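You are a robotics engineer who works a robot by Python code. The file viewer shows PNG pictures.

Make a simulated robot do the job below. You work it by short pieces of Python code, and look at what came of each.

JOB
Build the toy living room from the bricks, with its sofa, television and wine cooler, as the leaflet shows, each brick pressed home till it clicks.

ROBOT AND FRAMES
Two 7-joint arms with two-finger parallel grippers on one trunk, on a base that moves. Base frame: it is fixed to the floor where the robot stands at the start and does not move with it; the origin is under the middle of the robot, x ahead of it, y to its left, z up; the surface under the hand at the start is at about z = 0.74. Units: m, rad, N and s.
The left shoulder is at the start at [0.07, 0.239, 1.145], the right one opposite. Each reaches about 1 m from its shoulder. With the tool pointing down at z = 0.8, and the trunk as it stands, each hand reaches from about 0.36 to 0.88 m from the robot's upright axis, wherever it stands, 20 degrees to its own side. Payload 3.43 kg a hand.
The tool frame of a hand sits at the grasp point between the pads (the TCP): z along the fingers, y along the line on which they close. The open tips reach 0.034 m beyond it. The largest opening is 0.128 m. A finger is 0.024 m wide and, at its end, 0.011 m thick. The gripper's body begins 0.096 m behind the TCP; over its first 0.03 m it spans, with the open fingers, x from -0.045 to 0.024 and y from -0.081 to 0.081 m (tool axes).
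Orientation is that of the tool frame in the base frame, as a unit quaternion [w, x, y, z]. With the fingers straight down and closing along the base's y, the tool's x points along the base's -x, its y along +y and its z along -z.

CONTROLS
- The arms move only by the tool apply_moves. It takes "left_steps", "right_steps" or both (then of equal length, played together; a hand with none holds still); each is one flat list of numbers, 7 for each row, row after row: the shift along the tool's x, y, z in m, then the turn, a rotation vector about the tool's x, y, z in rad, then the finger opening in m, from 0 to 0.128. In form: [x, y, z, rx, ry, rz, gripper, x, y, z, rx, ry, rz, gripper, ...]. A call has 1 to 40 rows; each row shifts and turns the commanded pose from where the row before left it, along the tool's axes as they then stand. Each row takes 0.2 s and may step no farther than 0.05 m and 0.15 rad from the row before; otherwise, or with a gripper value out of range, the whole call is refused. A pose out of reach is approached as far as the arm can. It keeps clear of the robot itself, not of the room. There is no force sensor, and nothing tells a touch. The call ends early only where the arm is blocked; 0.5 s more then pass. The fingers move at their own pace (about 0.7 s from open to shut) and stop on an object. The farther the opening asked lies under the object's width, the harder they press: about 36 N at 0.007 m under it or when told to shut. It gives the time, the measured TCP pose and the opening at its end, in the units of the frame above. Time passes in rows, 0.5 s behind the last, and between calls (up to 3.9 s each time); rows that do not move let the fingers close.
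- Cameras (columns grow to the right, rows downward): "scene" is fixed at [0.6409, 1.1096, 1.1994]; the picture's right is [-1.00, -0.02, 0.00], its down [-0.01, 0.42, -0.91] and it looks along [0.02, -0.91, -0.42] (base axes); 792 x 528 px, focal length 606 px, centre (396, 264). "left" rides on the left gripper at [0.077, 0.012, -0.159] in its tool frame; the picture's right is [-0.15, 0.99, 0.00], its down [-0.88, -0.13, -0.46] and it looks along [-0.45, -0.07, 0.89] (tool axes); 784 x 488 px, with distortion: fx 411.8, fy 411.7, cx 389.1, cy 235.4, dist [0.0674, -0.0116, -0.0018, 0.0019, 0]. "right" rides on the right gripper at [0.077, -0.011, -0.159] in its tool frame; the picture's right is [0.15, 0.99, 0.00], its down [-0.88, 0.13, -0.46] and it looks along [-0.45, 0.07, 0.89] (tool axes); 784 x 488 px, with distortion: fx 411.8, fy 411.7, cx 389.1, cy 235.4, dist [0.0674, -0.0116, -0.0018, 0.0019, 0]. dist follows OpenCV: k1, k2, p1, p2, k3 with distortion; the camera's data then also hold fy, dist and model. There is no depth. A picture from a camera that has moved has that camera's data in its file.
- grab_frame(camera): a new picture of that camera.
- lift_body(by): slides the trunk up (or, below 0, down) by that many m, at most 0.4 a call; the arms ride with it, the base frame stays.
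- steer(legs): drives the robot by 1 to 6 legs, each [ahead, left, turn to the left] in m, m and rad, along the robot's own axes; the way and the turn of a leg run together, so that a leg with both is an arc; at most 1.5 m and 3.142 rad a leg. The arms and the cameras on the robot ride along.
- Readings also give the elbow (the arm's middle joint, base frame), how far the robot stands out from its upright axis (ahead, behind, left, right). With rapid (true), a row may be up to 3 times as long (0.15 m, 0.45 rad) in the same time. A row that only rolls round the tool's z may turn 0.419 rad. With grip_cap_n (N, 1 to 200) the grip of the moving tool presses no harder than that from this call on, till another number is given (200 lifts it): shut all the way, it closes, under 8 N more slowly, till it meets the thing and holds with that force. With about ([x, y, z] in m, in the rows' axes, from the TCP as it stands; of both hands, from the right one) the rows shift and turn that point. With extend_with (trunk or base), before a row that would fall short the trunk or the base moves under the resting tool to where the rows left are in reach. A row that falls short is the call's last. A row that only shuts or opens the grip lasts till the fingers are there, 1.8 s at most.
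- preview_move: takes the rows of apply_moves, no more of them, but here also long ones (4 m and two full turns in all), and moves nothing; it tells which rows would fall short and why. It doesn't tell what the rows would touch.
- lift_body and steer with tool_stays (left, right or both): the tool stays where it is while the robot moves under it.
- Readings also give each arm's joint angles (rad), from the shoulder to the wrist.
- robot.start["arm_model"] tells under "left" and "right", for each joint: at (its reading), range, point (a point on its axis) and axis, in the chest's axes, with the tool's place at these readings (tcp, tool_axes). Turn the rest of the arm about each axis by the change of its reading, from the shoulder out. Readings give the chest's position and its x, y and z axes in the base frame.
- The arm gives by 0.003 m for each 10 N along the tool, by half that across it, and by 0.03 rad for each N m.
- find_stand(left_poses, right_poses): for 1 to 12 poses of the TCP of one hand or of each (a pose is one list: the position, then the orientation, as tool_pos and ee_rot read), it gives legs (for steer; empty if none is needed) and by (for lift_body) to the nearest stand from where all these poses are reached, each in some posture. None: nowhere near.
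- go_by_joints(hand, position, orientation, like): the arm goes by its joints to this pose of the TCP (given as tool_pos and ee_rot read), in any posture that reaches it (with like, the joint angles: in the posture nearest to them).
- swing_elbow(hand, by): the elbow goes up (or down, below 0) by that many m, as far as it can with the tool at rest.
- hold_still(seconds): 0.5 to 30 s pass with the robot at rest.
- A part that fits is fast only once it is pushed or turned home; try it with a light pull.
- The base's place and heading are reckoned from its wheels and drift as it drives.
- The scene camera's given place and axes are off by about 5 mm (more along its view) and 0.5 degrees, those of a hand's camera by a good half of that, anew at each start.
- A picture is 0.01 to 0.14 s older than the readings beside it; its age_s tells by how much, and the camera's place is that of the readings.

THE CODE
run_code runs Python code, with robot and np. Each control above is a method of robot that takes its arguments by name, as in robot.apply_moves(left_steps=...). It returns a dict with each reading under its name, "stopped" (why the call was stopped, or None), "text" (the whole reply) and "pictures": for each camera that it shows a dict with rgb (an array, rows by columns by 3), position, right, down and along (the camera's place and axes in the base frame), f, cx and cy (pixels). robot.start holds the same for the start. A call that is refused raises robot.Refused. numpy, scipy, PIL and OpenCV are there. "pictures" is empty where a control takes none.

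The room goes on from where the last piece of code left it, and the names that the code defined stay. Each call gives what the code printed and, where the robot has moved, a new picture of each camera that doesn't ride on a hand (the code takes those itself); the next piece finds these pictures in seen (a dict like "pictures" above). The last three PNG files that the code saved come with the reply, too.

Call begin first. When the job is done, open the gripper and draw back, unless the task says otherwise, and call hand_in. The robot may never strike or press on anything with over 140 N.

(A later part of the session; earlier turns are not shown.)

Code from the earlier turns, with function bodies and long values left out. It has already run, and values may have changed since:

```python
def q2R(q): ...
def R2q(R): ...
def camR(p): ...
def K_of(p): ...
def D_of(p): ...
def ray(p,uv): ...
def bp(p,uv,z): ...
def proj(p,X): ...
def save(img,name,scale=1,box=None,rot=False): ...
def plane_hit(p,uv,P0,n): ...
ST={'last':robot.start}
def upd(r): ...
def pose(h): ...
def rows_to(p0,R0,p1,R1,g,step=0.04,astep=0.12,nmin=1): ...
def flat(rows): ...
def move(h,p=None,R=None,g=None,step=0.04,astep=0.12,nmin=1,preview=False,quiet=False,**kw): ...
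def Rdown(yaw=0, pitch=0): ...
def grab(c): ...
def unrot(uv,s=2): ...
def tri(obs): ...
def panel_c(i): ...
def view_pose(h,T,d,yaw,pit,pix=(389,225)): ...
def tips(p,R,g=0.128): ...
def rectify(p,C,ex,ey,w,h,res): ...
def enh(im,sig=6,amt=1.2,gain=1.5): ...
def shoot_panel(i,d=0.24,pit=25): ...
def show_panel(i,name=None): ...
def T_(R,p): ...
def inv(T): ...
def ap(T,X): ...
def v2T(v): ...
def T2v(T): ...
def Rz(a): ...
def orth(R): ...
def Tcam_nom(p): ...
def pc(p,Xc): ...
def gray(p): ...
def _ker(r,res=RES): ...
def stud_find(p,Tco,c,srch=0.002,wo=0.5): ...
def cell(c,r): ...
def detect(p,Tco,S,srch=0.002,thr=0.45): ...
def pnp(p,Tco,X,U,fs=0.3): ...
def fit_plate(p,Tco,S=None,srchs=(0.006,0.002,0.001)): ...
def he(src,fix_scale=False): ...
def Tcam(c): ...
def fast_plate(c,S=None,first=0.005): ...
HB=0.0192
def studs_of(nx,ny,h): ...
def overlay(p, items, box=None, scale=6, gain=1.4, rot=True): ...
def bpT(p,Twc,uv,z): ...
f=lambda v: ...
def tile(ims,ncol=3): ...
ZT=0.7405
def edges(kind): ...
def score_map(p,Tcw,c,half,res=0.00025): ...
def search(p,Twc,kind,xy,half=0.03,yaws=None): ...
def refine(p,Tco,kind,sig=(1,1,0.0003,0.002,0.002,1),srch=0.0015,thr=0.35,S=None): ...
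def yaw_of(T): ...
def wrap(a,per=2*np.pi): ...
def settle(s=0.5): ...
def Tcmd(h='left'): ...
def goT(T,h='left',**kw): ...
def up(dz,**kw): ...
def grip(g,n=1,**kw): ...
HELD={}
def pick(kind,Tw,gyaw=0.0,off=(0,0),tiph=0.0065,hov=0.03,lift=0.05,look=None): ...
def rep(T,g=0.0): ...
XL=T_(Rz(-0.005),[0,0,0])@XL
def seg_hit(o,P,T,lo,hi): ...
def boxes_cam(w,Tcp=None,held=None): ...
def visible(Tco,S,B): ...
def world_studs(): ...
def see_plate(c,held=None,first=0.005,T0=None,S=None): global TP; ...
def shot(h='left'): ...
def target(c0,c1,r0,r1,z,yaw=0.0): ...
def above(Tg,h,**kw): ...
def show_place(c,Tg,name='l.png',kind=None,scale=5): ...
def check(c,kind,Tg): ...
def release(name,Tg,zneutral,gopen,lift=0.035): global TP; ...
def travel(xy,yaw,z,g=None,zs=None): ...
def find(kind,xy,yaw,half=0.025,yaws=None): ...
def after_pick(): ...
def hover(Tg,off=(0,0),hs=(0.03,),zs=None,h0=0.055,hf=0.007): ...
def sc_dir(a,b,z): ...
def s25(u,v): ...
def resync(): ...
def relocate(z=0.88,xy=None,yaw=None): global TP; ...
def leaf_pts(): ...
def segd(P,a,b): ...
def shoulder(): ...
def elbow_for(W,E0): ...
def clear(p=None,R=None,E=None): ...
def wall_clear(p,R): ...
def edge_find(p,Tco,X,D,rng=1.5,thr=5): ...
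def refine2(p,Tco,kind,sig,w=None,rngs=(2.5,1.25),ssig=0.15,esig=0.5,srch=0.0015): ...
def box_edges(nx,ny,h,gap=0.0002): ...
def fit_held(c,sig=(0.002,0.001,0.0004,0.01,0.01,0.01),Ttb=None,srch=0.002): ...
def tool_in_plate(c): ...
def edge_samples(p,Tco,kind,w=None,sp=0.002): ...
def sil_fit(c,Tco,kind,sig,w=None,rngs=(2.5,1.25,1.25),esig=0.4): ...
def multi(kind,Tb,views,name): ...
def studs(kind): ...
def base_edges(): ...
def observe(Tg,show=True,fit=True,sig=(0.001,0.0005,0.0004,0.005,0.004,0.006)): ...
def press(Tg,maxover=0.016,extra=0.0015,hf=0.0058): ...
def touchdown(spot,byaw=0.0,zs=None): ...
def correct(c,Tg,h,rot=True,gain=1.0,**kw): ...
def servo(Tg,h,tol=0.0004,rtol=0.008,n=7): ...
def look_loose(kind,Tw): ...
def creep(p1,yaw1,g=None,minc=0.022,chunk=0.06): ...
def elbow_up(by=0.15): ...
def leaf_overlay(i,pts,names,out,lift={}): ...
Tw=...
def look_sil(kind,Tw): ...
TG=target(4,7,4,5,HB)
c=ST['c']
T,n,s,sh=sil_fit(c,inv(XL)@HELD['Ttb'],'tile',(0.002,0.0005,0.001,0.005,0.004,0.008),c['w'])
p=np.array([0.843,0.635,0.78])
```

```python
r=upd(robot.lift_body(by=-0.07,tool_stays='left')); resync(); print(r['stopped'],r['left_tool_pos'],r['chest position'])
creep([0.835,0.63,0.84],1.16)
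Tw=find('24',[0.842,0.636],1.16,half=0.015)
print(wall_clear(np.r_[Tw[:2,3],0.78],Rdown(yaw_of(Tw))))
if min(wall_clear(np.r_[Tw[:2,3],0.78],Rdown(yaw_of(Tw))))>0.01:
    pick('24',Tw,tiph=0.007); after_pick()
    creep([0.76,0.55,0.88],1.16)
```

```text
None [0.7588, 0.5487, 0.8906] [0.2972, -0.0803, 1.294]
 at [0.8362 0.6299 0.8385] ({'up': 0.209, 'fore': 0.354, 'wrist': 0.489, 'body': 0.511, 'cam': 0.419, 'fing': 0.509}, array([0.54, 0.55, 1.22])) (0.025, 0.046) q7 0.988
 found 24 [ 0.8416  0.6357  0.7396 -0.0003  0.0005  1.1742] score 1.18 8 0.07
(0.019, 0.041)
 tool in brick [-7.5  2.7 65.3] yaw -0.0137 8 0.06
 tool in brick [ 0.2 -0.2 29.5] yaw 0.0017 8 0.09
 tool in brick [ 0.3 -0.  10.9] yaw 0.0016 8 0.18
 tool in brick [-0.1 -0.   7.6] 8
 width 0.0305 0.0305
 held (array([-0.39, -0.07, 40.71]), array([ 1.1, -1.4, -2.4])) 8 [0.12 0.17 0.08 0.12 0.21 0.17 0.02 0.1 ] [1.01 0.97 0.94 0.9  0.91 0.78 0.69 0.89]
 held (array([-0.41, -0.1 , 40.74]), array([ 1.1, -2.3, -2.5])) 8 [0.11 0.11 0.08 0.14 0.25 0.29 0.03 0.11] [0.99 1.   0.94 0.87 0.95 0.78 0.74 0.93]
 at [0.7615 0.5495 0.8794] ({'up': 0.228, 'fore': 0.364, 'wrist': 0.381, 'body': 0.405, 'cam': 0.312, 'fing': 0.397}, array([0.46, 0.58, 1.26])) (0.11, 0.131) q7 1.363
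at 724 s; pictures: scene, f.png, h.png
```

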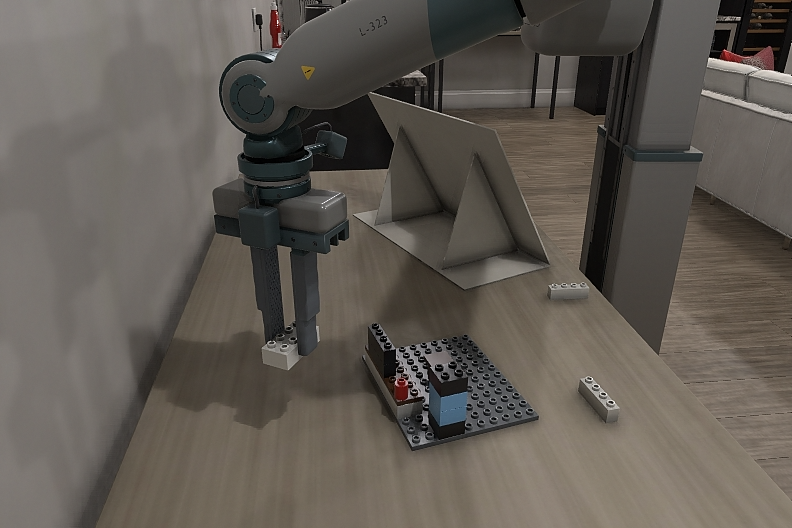

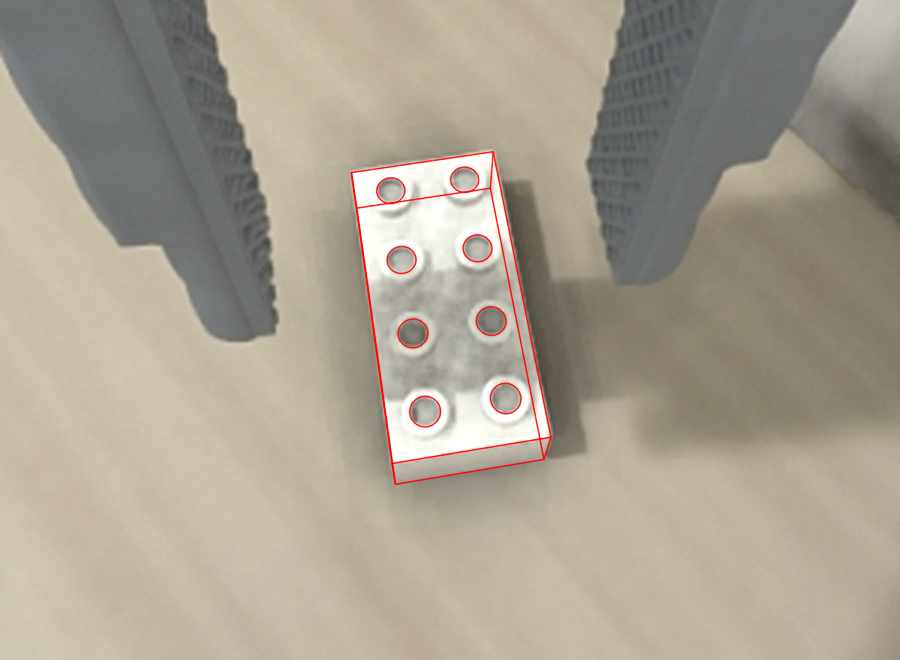

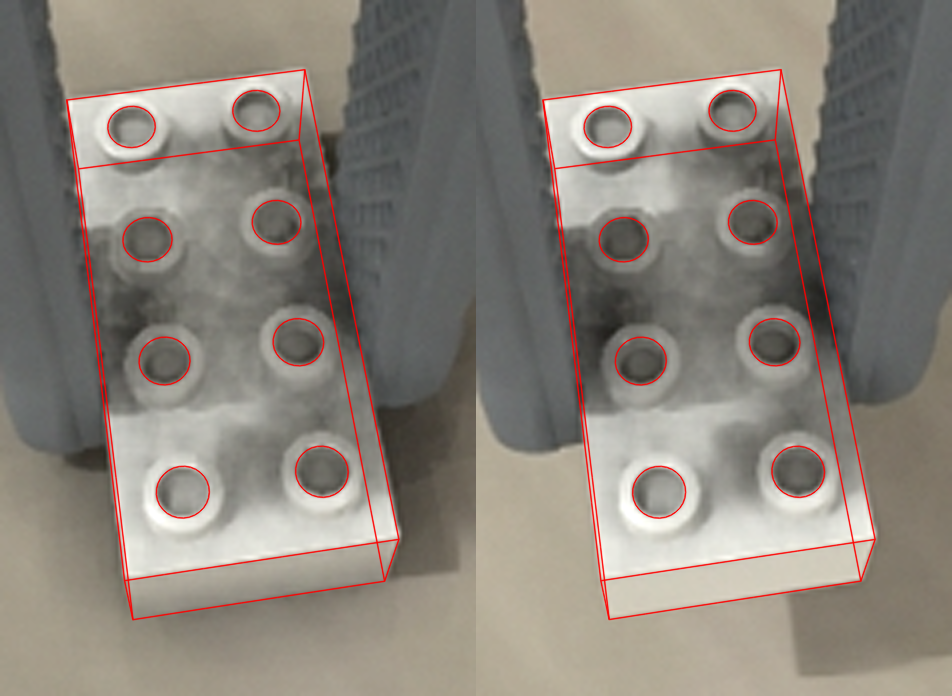

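```python
r=upd(robot.lift_body(by=0.07,tool_stays='left')); resync(); print(r['stopped'],r['chest position'])
touchdown((0.0,0.13),byaw=0,zs=0.88)
TG=target(3,6,8,9,0)
c,E=hover(TG,hs=(0.02,),zs=0.895,h0=0.06,hf=0.0058); print(clear())
ok=press(TG,maxover=0.017)
if ok: release('s1',TG,ST['z0']-0.0005,0.042)
```

```text
None [0.2973, -0.0809, 1.3638]
 at [0.7117 0.5227 0.7953] elbow [0.4838, 0.5648, 1.2844] q [1.051, 1.292, -1.897, 1.524, 1.415, -0.744, -0.883]
 err mm [-2.64  1.78 14.06] mrad [ 1. -1.  1.] | studs 0 0.0 plate 45 0.17 | in tool [-0.41 -0.1  40.74] cmdz 0.7943
 err mm [-0.24 -0.36  3.16] mrad [ 0. -1.  1.] | studs 0 0.0 plate 43 0.13 | in tool [-0.41 -0.1  40.74] cmdz 0.7832
 err mm [-0.08  0.46 -0.  ] mrad [ 4. -6.  1.] | studs 0 0.0 plate 37 0.16 | in tool [-0.41 -0.1  40.74] cmdz 0.7773
 err mm [ 0.06  0.56 -0.05] mrad [ 4. -5.  1.] | studs 0 0.0 plate 39 0.14 | in tool [-0.41 -0.1  40.74] cmdz 0.7758
 silh  (array([-0.52, -0.34, 40.68]), array([4.9, 3. , 0.7])) 64 0.14 -0.04
 studs (array([-0.31, -0.32, 40.67]), array([ 4.9,  2.7, -2.1])) [0.2  0.06 0.07 0.22 0.15 0.14 0.25 0.22] [0.96 1.04 0.97 0.97 1.   0.92 0.94 0.93]
 at [0.5231 0.4703 0.8461] elbow [0.3482, 0.5897, 1.3492] q [1.047, 1.649, -2.058, 2.101, 0.929, -0.723, -0.471]
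 err mm [-3.21  1.86 59.7 ] mrad [-3.  3. -1.] | studs 8 0.19 plate 52 0.16 | in tool [-0.38 -0.32 40.67] cmdz 0.8466
 err mm [ 0.31  1.32 19.9 ] mrad [ 3. -1. -0.] | studs 8 0.26 plate 45 0.2 | in tool [-0.37 -0.33 40.67] cmdz 0.8069
 err mm [-0.12  0.21 20.33] mrad [ 3. -1.  0.] | studs 8 0.25 plate 46 0.23 | in tool [-0.37 -0.33 40.67] cmdz 0.807
 err mm [ 0.09 -0.46  5.71] mrad [-5.  3.  1.] | studs 8 0.25 plate 41 0.24 | in tool [-0.37 -0.33 40.67] cmdz 0.7925
 err mm [ 0.06 -0.64  7.11] mrad [-5.  2.  1.] | studs 8 0.26 plate 41 0.2 | in tool [-0.37 -0.34 40.67] cmdz 0.7939
 err mm [-0.16 -0.57  5.32] mrad [2. 0. 1.] | studs 8 0.25 plate 41 0.24 | in tool [-0.36 -0.33 40.67] cmdz 0.7926
 err mm [-0.04  0.04  7.31] mrad [ 1. -0.  1.] | studs 8 0.24 plate 40 0.2 | in tool [-0.37 -0.34 40.67] cmdz 0.7944
({'up': 0.293, 'fore': 0.215, 'wrist': 0.214, 'body': 0.213, 'cam': 0.325, 'fing': 0.252}, array([0.39, 0.59, 1.32]))
 err mm [ 0.12 -0.02  3.11] mrad [3. 0. 1.] | studs 8 0.23 plate 41 0.23 | in tool [-0.36 -0.33 40.67] cmdz 0.7886
 err mm [ 0.12 -0.02  2.84] mrad [4. 2. 1.] | studs 8 0.23 plate 41 0.23 | in tool [-0.36 -0.32 40.67] cmdz 0.7851
 err mm [ 0.12 -0.01  2.61] mrad [5. 3. 1.] | studs 8 0.21 plate 41 0.25 | in tool [-0.36 -0.33 40.67] cmdz 0.7826
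 err mm [ 0.12 -0.01  0.4 ] mrad [4. 5. 1.] | studs 8 0.21 plate 41 0.24 | in tool [-0.39 -0.31 40.67] cmdz 0.7801
 err mm [ 0.12  0.   -0.12] mrad [5. 3. 2.] | studs 8 0.22 plate 41 0.24 | in tool [-0.38 -0.31 40.67] cmdz 0.7786
 plate (56, 0.24) [ 0.588   0.4738  0.7483  0.0013  0.0017 -1.2059]
 check: height if on grid 0.20 mm (resid 0.14 px, 8 studs); free fit [-0.05  0.02  0.06] [ 2.6  4.7 -0.2]
at 759 s; pictures: scene, h.png, l.png
```

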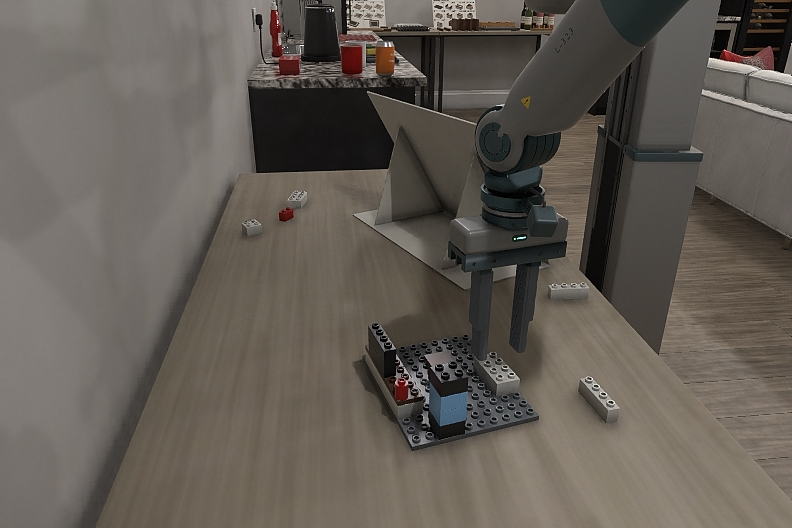

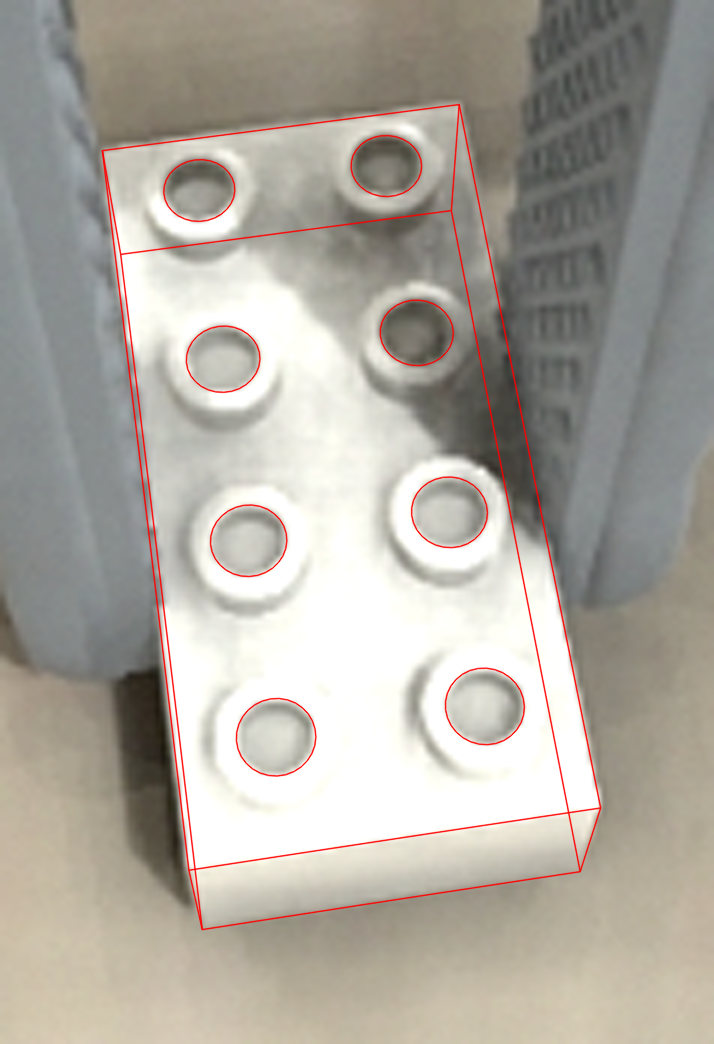

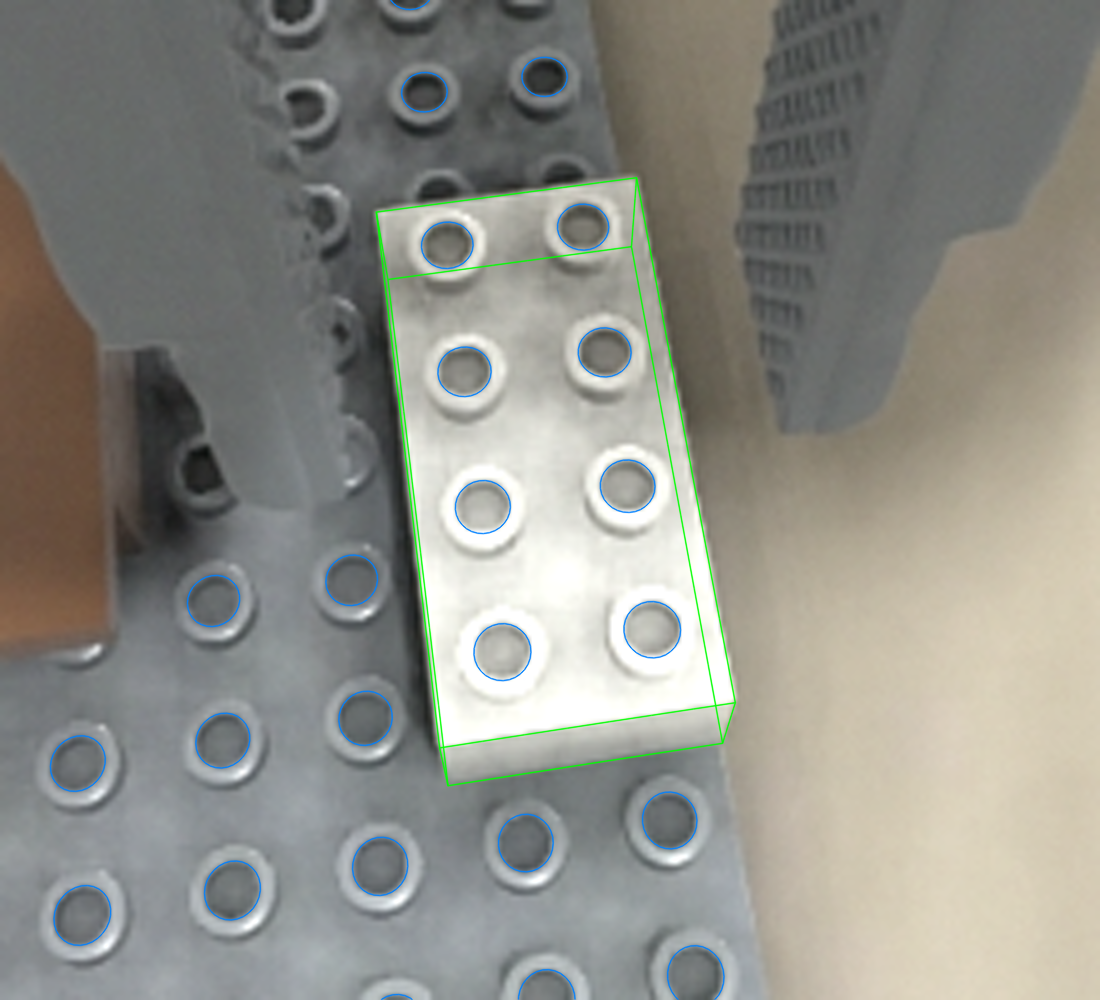

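```python
travel([0.78,0.36],-1.2,0.90,g=0.056,zs=0.90)
travel([0.87,0.02],-1.55,0.89,zs=0.90); elbow_up(0.12)
creep([0.896,-0.222,0.84],-1.64); elbow_up(0.1)
Tw=find('24',[0.896,-0.226],-1.64,half=0.012)
d,E=clear(np.r_[Tw[:2,3],0.78],Rdown(yaw_of(Tw))); tx=move('left',[*Tw[:2,3],0.78],preview=True); print(d,tx)
if min(d.values())>0.03 and 'every row' in tx:
    pick('24',Tw,tiph=0.007,lift=0.06); after_pick()
    creep([0.87,0.02,0.89],-1.4,chunk=0.1)
```

```text
at [0.7785 0.3602 0.9005] elbow [0.5391, 0.5455, 1.2997] q [1.265, 1.187, -1.819, 1.876, 1.278, -1.1, -0.436]
 at [0.8691 0.0205 0.8921] elbow [0.7443, 0.3205, 1.2432] q [1.281, 0.445, -1.794, 1.655, 1.26, -1.255, -0.267]
 elbow None [0.7831, 0.2504, 1.3676]
 at [ 0.8942 -0.2216  0.8423] ({'up': 0.197, 'fore': 0.113, 'wrist': 0.113, 'body': 0.091, 'cam': 0.151, 'fing': 0.142}, array([0.77, 0.05, 1.25])) (0.087, 0.108) q7 -0.403
 elbow None [0.7571, -0.0025, 1.3044]
 found 24 [ 0.8962 -0.2264  0.7407 -0.0001  0.0002 -1.634 ] score 1.27 8 0.08
{'up': 0.157, 'fore': 0.077, 'wrist': 0.117, 'body': 0.115, 'cam': 0.162, 'fing': 0.168} every row is in reach
 tool in brick [-5.2 -1.9 68.1] yaw -0.0075 8 0.08
 tool in brick [-0.2  0.4 29.7] yaw 0.0 8 0.05
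 tool in brick [ 0.3  0.  10.8] yaw 0.0007 8 0.04
 tool in brick [0.2 0.1 7.6] 8
 width 0.0306 0.0306
 held (array([ 0.36, -0.26, 40.72]), array([ 0.1,  0.1, -0.3])) 8 [0.06 0.09 0.04 0.04 0.04 0.04 0.04 0.06] [1.02 1.05 1.04 1.04 0.98 1.01 0.93 0.97]
 held (array([ 0.36, -0.26, 40.76]), array([ 0.2,  0.3, -0.5])) 8 [0.07 0.1  0.04 0.05 0.05 0.03 0.04 0.07] [1.01 1.04 1.04 1.04 0.97 1.   0.93 0.94]
 at [0.8692 0.0202 0.8937] ({'up': 0.259, 'fore': 0.192, 'wrist': 0.164, 'body': 0.131, 'cam': 0.232, 'fing': 0.174}, array([0.77, 0.28, 1.33])) (0.081, 0.099) q7 -0.038
at 788 s; pictures: scene, f.png, h.png
```

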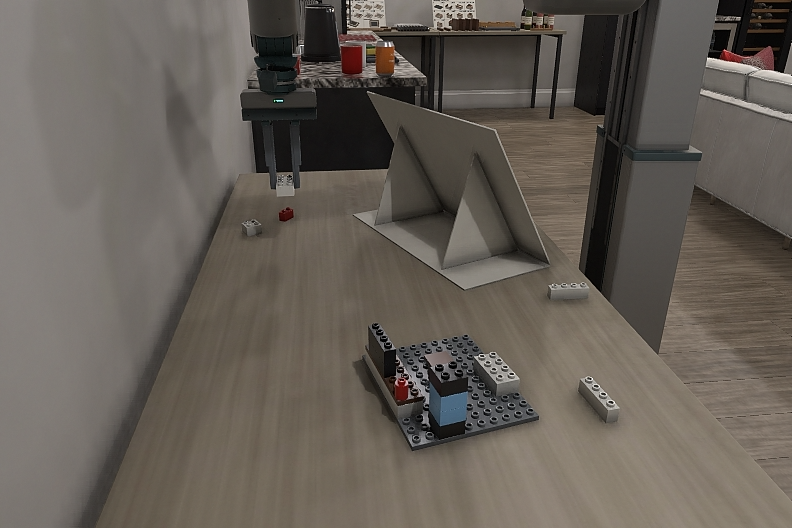

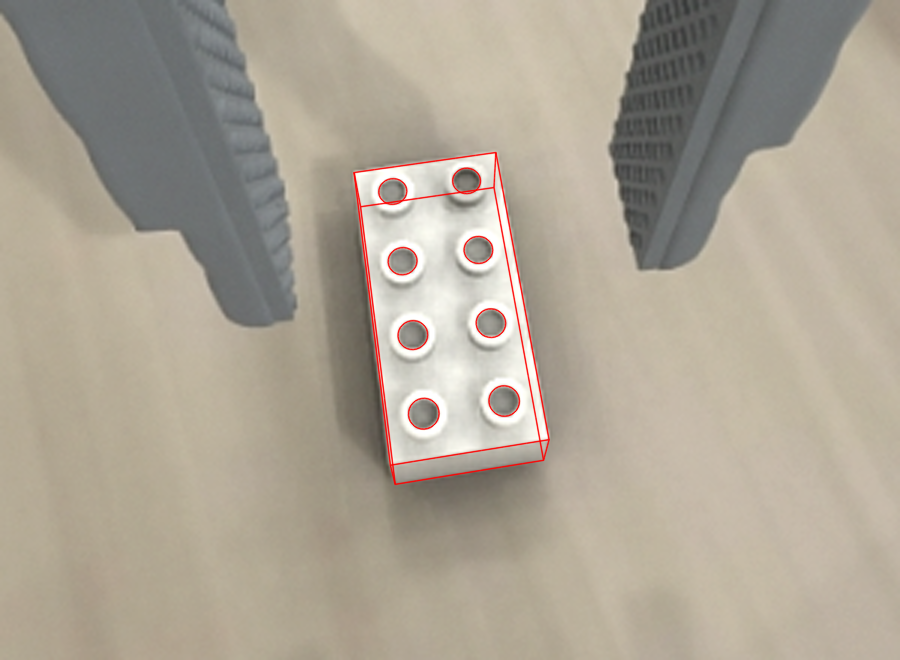

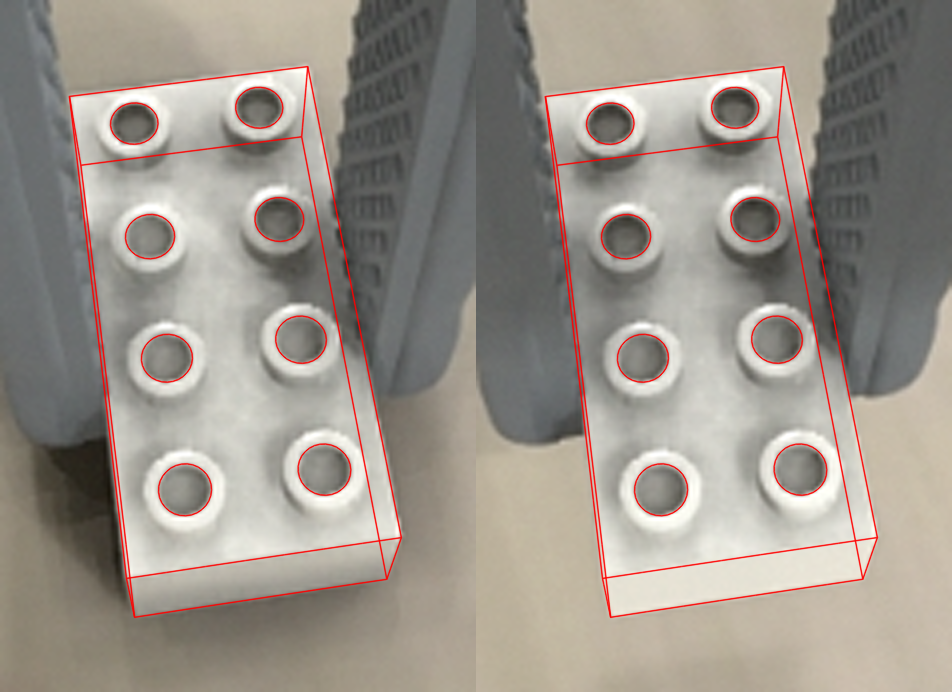

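```python
travel([0.78,0.38],-1.2,0.895,zs=0.89)
HELD['fixed']=True; HELD['zsig']=0.00005
TG=target(7,10,8,9,0)
c,E=hover(TG,off=(0.0016,0),hs=(0.03,),zs=0.895,h0=0.06,hf=0.0058); print(clear())
ok=press(TG,maxover=0.017)
if ok: release('s2',TG,ST['z0']-0.0005,0.042)
```

```text
at [0.7805 0.3813 0.8981] elbow [0.5534, 0.5435, 1.3295] q [1.484, 1.166, -2.124, 1.836, 1.335, -0.974, -0.456]
 at [0.5474 0.4102 0.8485] elbow [0.3935, 0.5868, 1.3276] q [1.22, 1.534, -2.227, 2.187, 0.819, -0.817, -0.241]
 err mm [-5.42  3.   59.95] mrad [ 5. -5.  1.] | studs 8 0.13 plate 43 0.2 | in tool [ 0.39 -0.23 40.76] cmdz 0.8467
 err mm [ 0.24  0.15 29.16] mrad [ 4. -5.  1.] | studs 8 0.14 plate 44 0.29 | in tool [ 0.4  -0.24 40.76] cmdz 0.8167
 err mm [1.72 0.56 6.5 ] mrad [-6.  6.  0.] | studs 8 0.47 plate 38 0.27 | in tool [ 0.42 -0.19 40.76] cmdz 0.7934
 err mm [ 0.44 -0.29  6.01] mrad [ 0.  3. -0.] | studs 8 0.47 plate 38 0.24 | in tool [ 0.42 -0.18 40.76] cmdz 0.7927
 err mm [-0.08  0.8   7.4 ] mrad [1. 3. 0.] | studs 8 0.41 plate 38 0.31 | in tool [ 0.41 -0.19 40.76] cmdz 0.7938
 err mm [-0.08 -0.47  5.08] mrad [-0.  2.  1.] | studs 8 0.44 plate 38 0.33 | in tool [ 0.42 -0.19 40.76] cmdz 0.7922
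 err mm [0.26 0.25 7.45] mrad [0. 3. 1.] | studs 8 0.48 plate 39 0.3 | in tool [ 0.42 -0.17 40.76] cmdz 0.7942
({'up': 0.283, 'fore': 0.157, 'wrist': 0.156, 'body': 0.15, 'cam': 0.264, 'fing': 0.199}, array([0.43, 0.58, 1.3 ]))
 err mm [ 0.31 -0.    2.95] mrad [ 1.  2. -0.] | studs 8 0.43 plate 37 0.29 | in tool [ 0.42 -0.19 40.76] cmdz 0.7883
 err mm [ 0.31 -0.01  2.66] mrad [ 2.  4. -0.] | studs 8 0.44 plate 37 0.3 | in tool [ 0.42 -0.19 40.76] cmdz 0.7848
 err mm [0.32 0.   2.18] mrad [ 3.  7. -0.] | studs 8 0.41 plate 38 0.28 | in tool [ 0.42 -0.19 40.76] cmdz 0.7823
 err mm [ 0.3   0.01 -0.02] mrad [ 2.  7. -0.] | studs 8 0.38 plate 37 0.29 | in tool [ 0.43 -0.19 40.76] cmdz 0.7798
 err mm [ 0.31  0.01 -0.05] mrad [ 2.  7. -0.] | studs 8 0.39 plate 37 0.29 | in tool [ 0.42 -0.19 40.76] cmdz 0.7783
 plate (49, 0.27) [ 0.5871  0.4736  0.7474 -0.0039  0.0061 -1.2034]
 check: height if on grid 0.21 mm (resid 0.45 px, 8 studs); free fit [-0.13  0.04 -0.29] [ 3.9 15.3 -1.4]
at 812 s; pictures: scene, l.png
```

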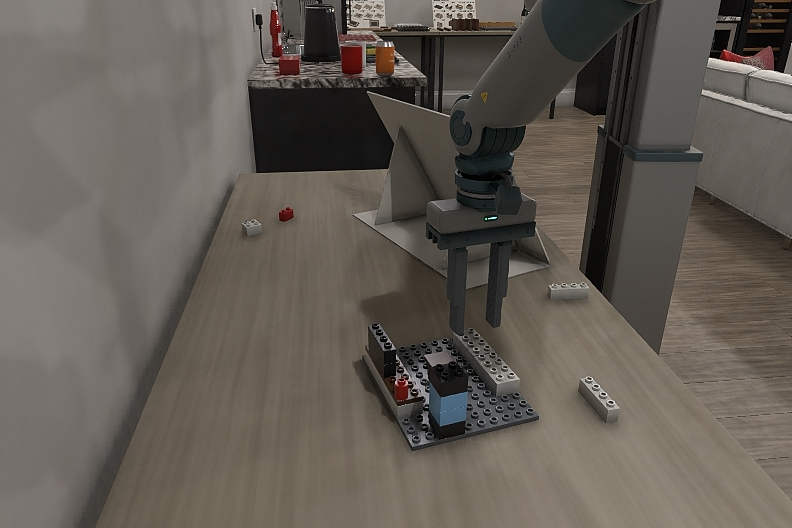

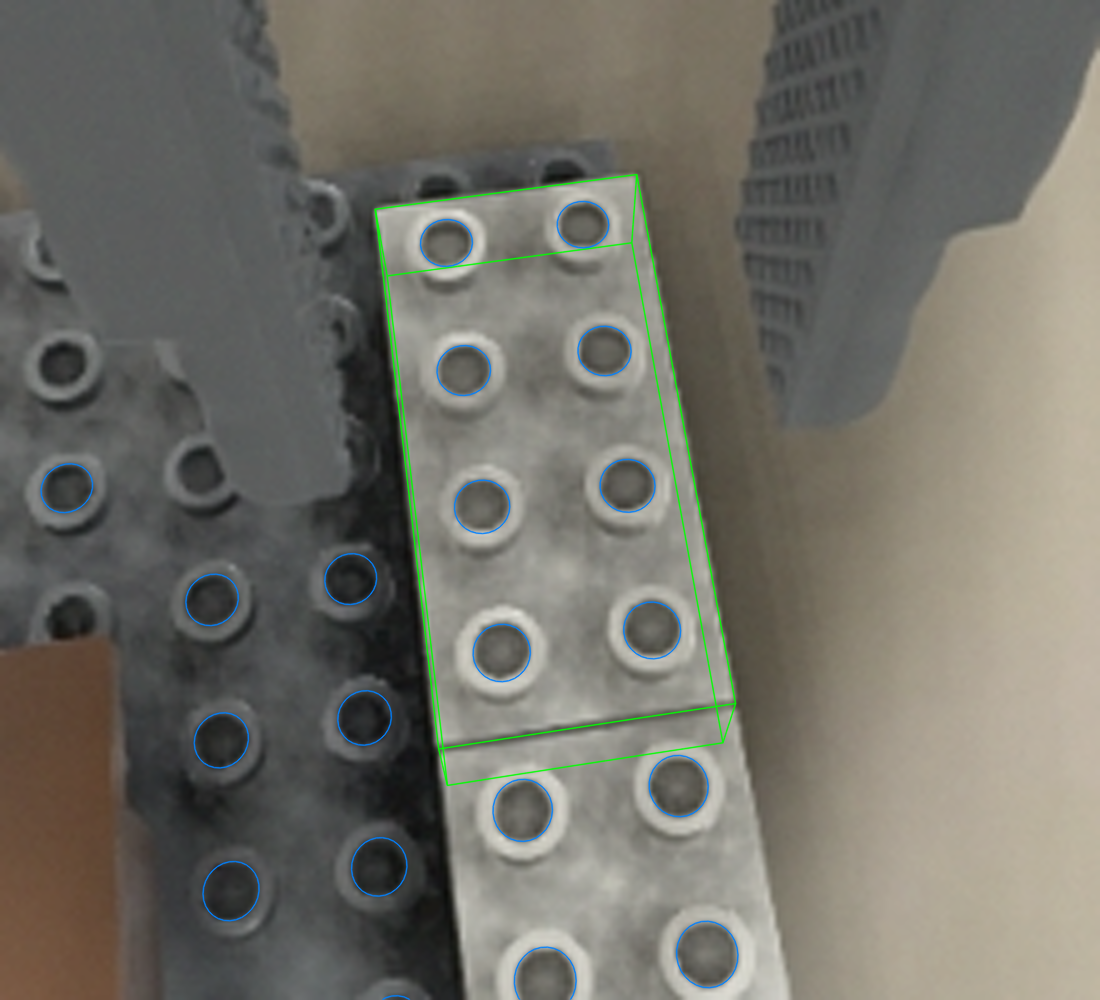

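```python
travel([0.78,0.36],-0.6,0.90,g=0.054,zs=0.90)
travel([0.87,0.05],0.2,0.88,zs=0.90); elbow_up(0.08)
creep([0.95,-0.046,0.84],0.4)
Tw=find('22',[0.958,-0.046],0.4,half=0.012)
pz=np.r_[Tw[:2,3],0.78]; d,E=clear(pz,Rdown(yaw_of(Tw))); w=wall_clear(pz,Rdown(yaw_of(Tw))); tx=move('left',pz,preview=True); print(d,w,tx)
if min(d.values())>0.03 and min(w)>0.012 and 'every row' in tx:
    pick('22',Tw,tiph=0.007,lift=0.06); after_pick()
    creep([0.86,0.1,0.89],0.2,chunk=0.1)
```

```text
at [0.7808 0.3614 0.9015] elbow [0.5411, 0.5474, 1.2934] q [1.257, 1.185, -1.806, 1.871, 1.276, -1.105, 0.164]
 at [0.8694 0.0507 0.8814] elbow [0.7222, 0.3414, 1.2172] q [1.199, 0.51, -1.686, 1.662, 1.206, -1.316, 1.41]
 elbow None [0.7547, 0.3208, 1.2962]
 at [ 0.9489 -0.0446  0.8419] ({'up': 0.213, 'fore': 0.207, 'wrist': 0.199, 'body': 0.232, 'cam': 0.132, 'fing': 0.202}, array([0.78, 0.2 , 1.24])) (0.032, 0.029) q7 1.471
 found 22 [ 0.9591 -0.0442  0.7405 -0.0001  0.0001  0.589 ] score 1.22 4 0.06
{'up': 0.188, 'fore': 0.195, 'wrist': 0.208, 'body': 0.235, 'cam': 0.148, 'fing': 0.202} (0.017, 0.019) every row is in reach
 tool in brick [-8.7  5.3 68. ] yaw -0.1921 4 0.07
 tool in brick [ 0.  -0.2 29.7] yaw -0.0042 4 0.09
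 tool in brick [0.5 0.8 9.7] yaw 0.0042 4 0.15
 tool in brick [-0.8 -0.1  9.1] 4
 width 0.0302 0.0302
 held (array([-0.66, -0.22, 42.04]), array([-1.1, -3.3, -4.9])) 4 [0.14 0.1  0.12 0.13] [0.83 0.84 0.95 0.82]
 held (array([-0.68, -0.25, 42.02]), array([-1.2, -3.8, -7.6])) 4 [0.17 0.12 0.17 0.16] [0.82 0.84 0.95 0.95]
 at [0.8598 0.0999 0.8918] ({'up': 0.252, 'fore': 0.22, 'wrist': 0.196, 'body': 0.205, 'cam': 0.142, 'fing': 0.212}, array([0.74, 0.36, 1.3 ])) (0.104, 0.098) q7 1.461
at 836 s; pictures: scene, f.png, h.png
```

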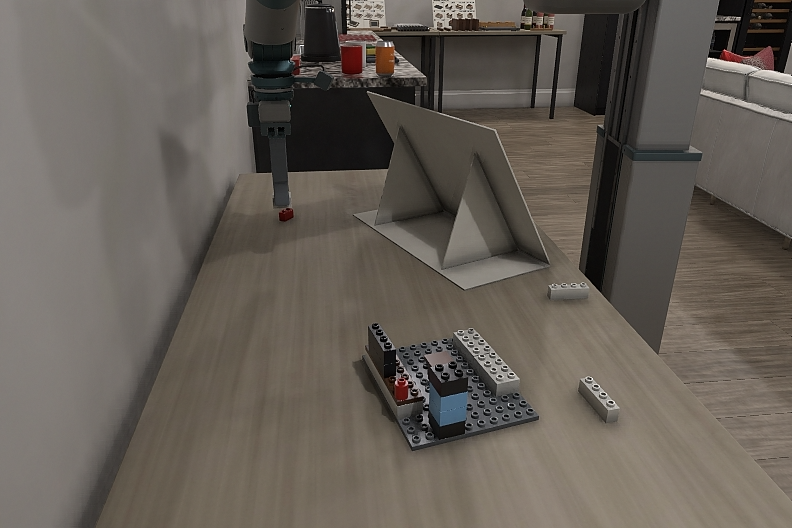

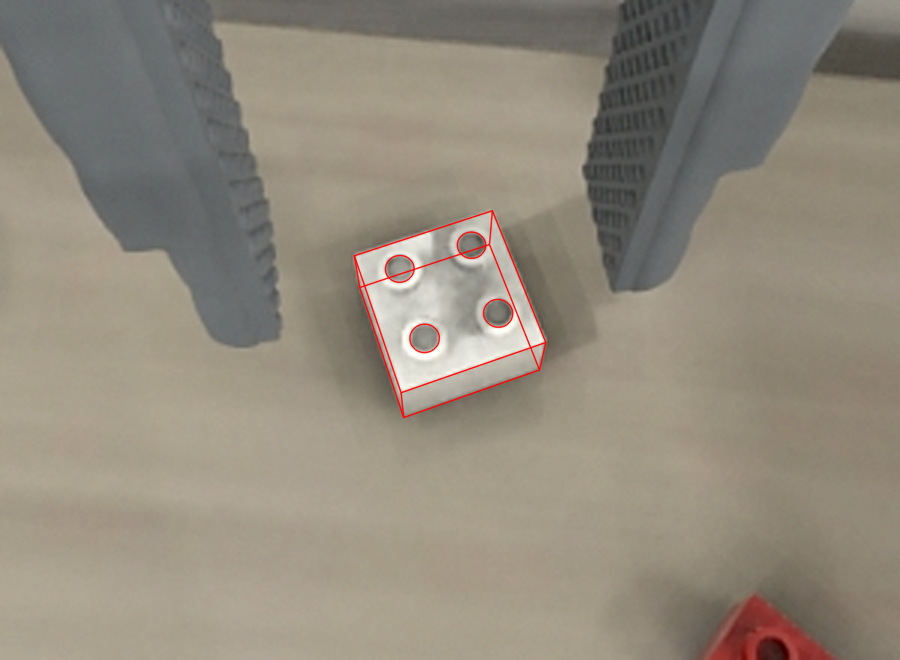

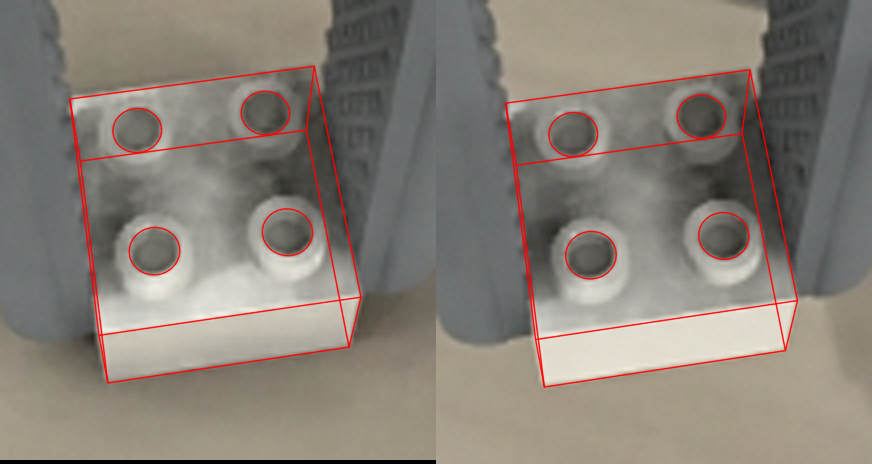

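```python
travel([0.79,0.36],-0.6,0.89,zs=0.89)
touchdown((0.0,0.13),byaw=0,zs=0.89)
TG=target(9,10,6,7,0,np.pi/2)
c,E=hover(TG,off=(0,0.0014),hs=(0.032,),zs=0.895,h0=0.06,hf=0.0058); print(clear())
```

```text
at [0.7903 0.3601 0.8926] elbow [0.5779, 0.5325, 1.33] q [1.501, 1.108, -2.159, 1.827, 1.34, -0.955, 0.199]
 at [0.7107 0.5271 0.798 ] elbow [0.4987, 0.5634, 1.2962] q [1.234, 1.279, -2.131, 1.531, 1.464, -0.684, -0.883]
 err mm [-4.51  3.14 15.6 ] mrad [ 5. -5.  2.] | studs 0 0.0 plate 40 0.32 | in tool [-0.68 -0.25 42.02] cmdz 0.7956
 err mm [1.02 0.21 2.7 ] mrad [-5. -0. -7.] | studs 0 0.0 plate 38 0.23 | in tool [-0.68 -0.25 42.02] cmdz 0.783
 err mm [ 1.11  0.23 -0.39] mrad [-4. -1. -7.] | studs 0 0.0 plate 32 0.28 | in tool [-0.68 -0.25 42.02] cmdz 0.7775
 err mm [ 1.18  0.24 -0.52] mrad [-0. -2. -7.] | studs 0 0.0 plate 32 0.28 | in tool [-0.68 -0.25 42.02] cmdz 0.776
 silh  (array([-0.7 , -0.18, 41.5 ]), array([-1.2, -2.2, -4.5])) 42 0.14 -0.01
 studs (array([-0.51, -0.23, 41.5 ]), array([-1.2, -2.2, -4.9])) [0.14 0.08 0.13 0.14] [0.94 1.   0.92 0.75]
 at [0.5816 0.4077 0.8497] elbow [0.4172, 0.5824, 1.3223] q [1.1, 1.489, -2.035, 2.149, 0.897, -0.859, 1.278]
 err mm [ 1.    4.63 61.12] mrad [ 3. -7. -8.] | studs 4 0.19 plate 50 0.2 | in tool [-0.5  -0.12 41.5 ] cmdz 0.8475
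 err mm [ 0.29 -0.82 32.  ] mrad [-3. -1.  7.] | studs 4 0.19 plate 49 0.21 | in tool [-0.5  -0.13 41.51] cmdz 0.8183
 err mm [ 0.29 -0.09 31.91] mrad [-2. -0. -2.] | studs 4 0.22 plate 49 0.26 | in tool [-0.5  -0.13 41.51] cmdz 0.8183
 err mm [ 1.46 -0.14  5.95] mrad [ 6. -2. -1.] | studs 4 0.18 plate 43 0.23 | in tool [-0.5  -0.11 41.5 ] cmdz 0.7922
 err mm [0.93 0.21 6.1 ] mrad [-2.  2. -2.] | studs 4 0.17 plate 43 0.33 | in tool [-0.5  -0.11 41.5 ] cmdz 0.7921
 err mm [0.25 0.27 7.19] mrad [-2.  3. -1.] | studs 4 0.17 plate 43 0.28 | in tool [-0.5  -0.12 41.5 ] cmdz 0.7931
({'up': 0.282, 'fore': 0.166, 'wrist': 0.165, 'body': 0.16, 'cam': 0.155, 'fing': 0.207}, array([0.45, 0.58, 1.29]))
at 860 s; pictures: scene, h.png, l.png
```

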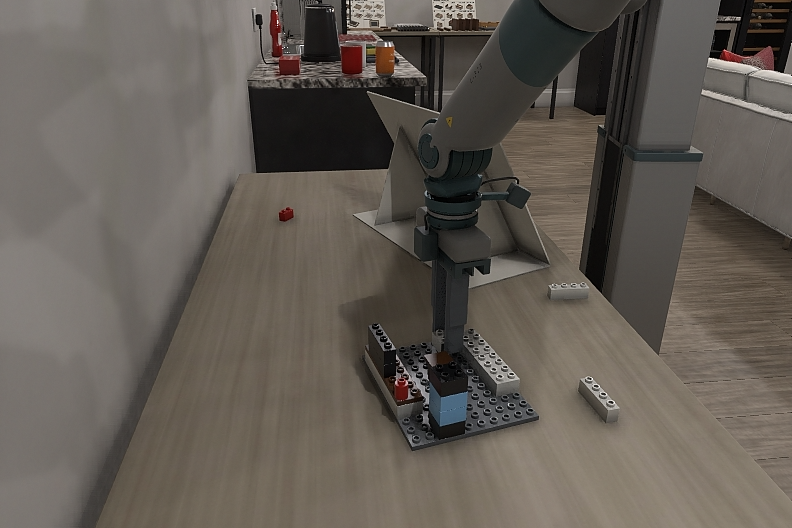

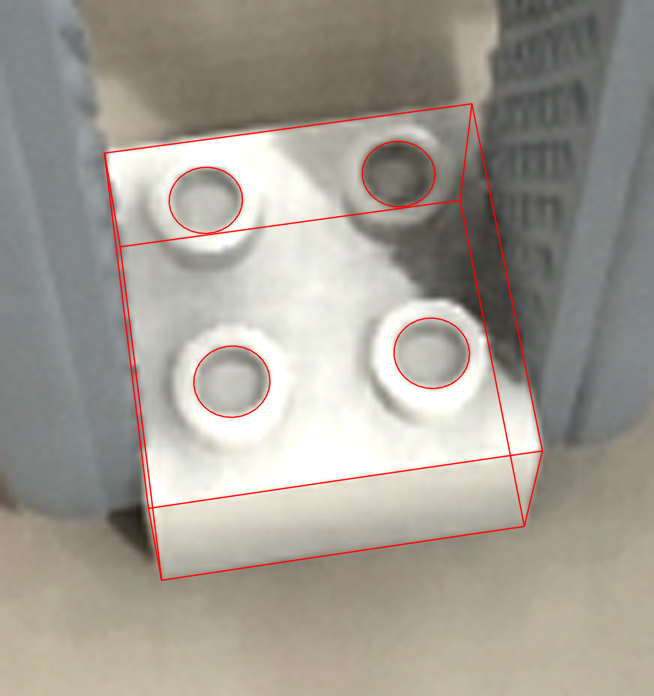

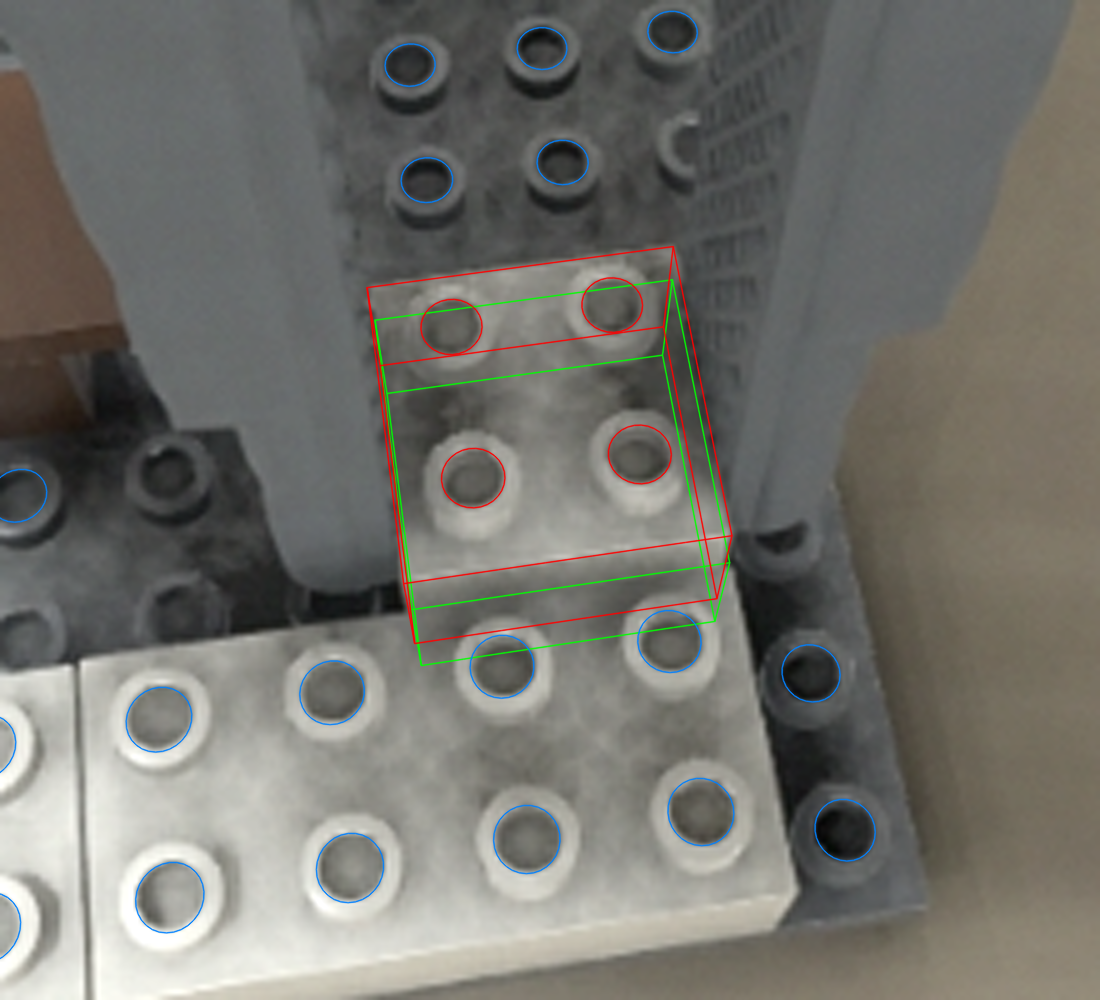

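```python
ok=press(TG,maxover=0.012)
if ok:
    release('s3',TG,ST['z0']-0.0005,0.040)
    travel([0.52,0.46],-1.0,0.89,g=0.042,zs=0.89)
    creep([0.41,0.507,0.84],-1.29)
    Tw=find('14',[0.407,0.507],-1.29,half=0.018); print(ST['last']['left_joint angles'])
```

```text
err mm [0.17 0.08 2.97] mrad [-1.  1. -0.] | studs 4 0.15 plate 43 0.35 | in tool [-0.5  -0.12 41.5 ] cmdz 0.7874
 err mm [0.16 0.04 1.58] mrad [ 1.  2. -0.] | studs 4 0.17 plate 43 0.31 | in tool [-0.5  -0.12 41.51] cmdz 0.7839
 err mm [ 0.16  0.02 -0.19] mrad [1. 1. 0.] | studs 4 0.17 plate 43 0.32 | in tool [-0.5  -0.12 41.51] cmdz 0.7814
 err mm [ 0.17  0.02 -0.22] mrad [2. 0. 0.] | studs 4 0.18 plate 43 0.3 | in tool [-0.5  -0.11 41.51] cmdz 0.7799
 plate (58, 0.2) [ 0.5881  0.4736  0.7476 -0.0036  0.0001 -1.2044]
 check: height if on grid 0.08 mm (resid 0.17 px, 4 studs); free fit [-0.38  0.13  0.69] [ 1.8  7.  -1.8]
 at [0.5197 0.4623 0.8924] elbow [0.3167, 0.5868, 1.3717] q [1.049, 1.744, -1.96, 2.206, 0.998, -0.819, -0.328]
 at [0.4117 0.5107 0.8435] ({'up': 0.298, 'fore': 0.276, 'wrist': 0.27, 'body': 0.285, 'cam': 0.38, 'fing': 0.291}, array([0.29, 0.58, 1.39])) (0.464, 0.484) q7 -0.56
 found 14 [ 0.4036  0.5068  0.741  -0.0001 -0.0002 -1.2962] score 1.21 4 0.07
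[0.922, 1.796, -2.18, 2.073, 0.759, -0.475, -0.56]
at 876 s; pictures: scene, l.png, f.png
```

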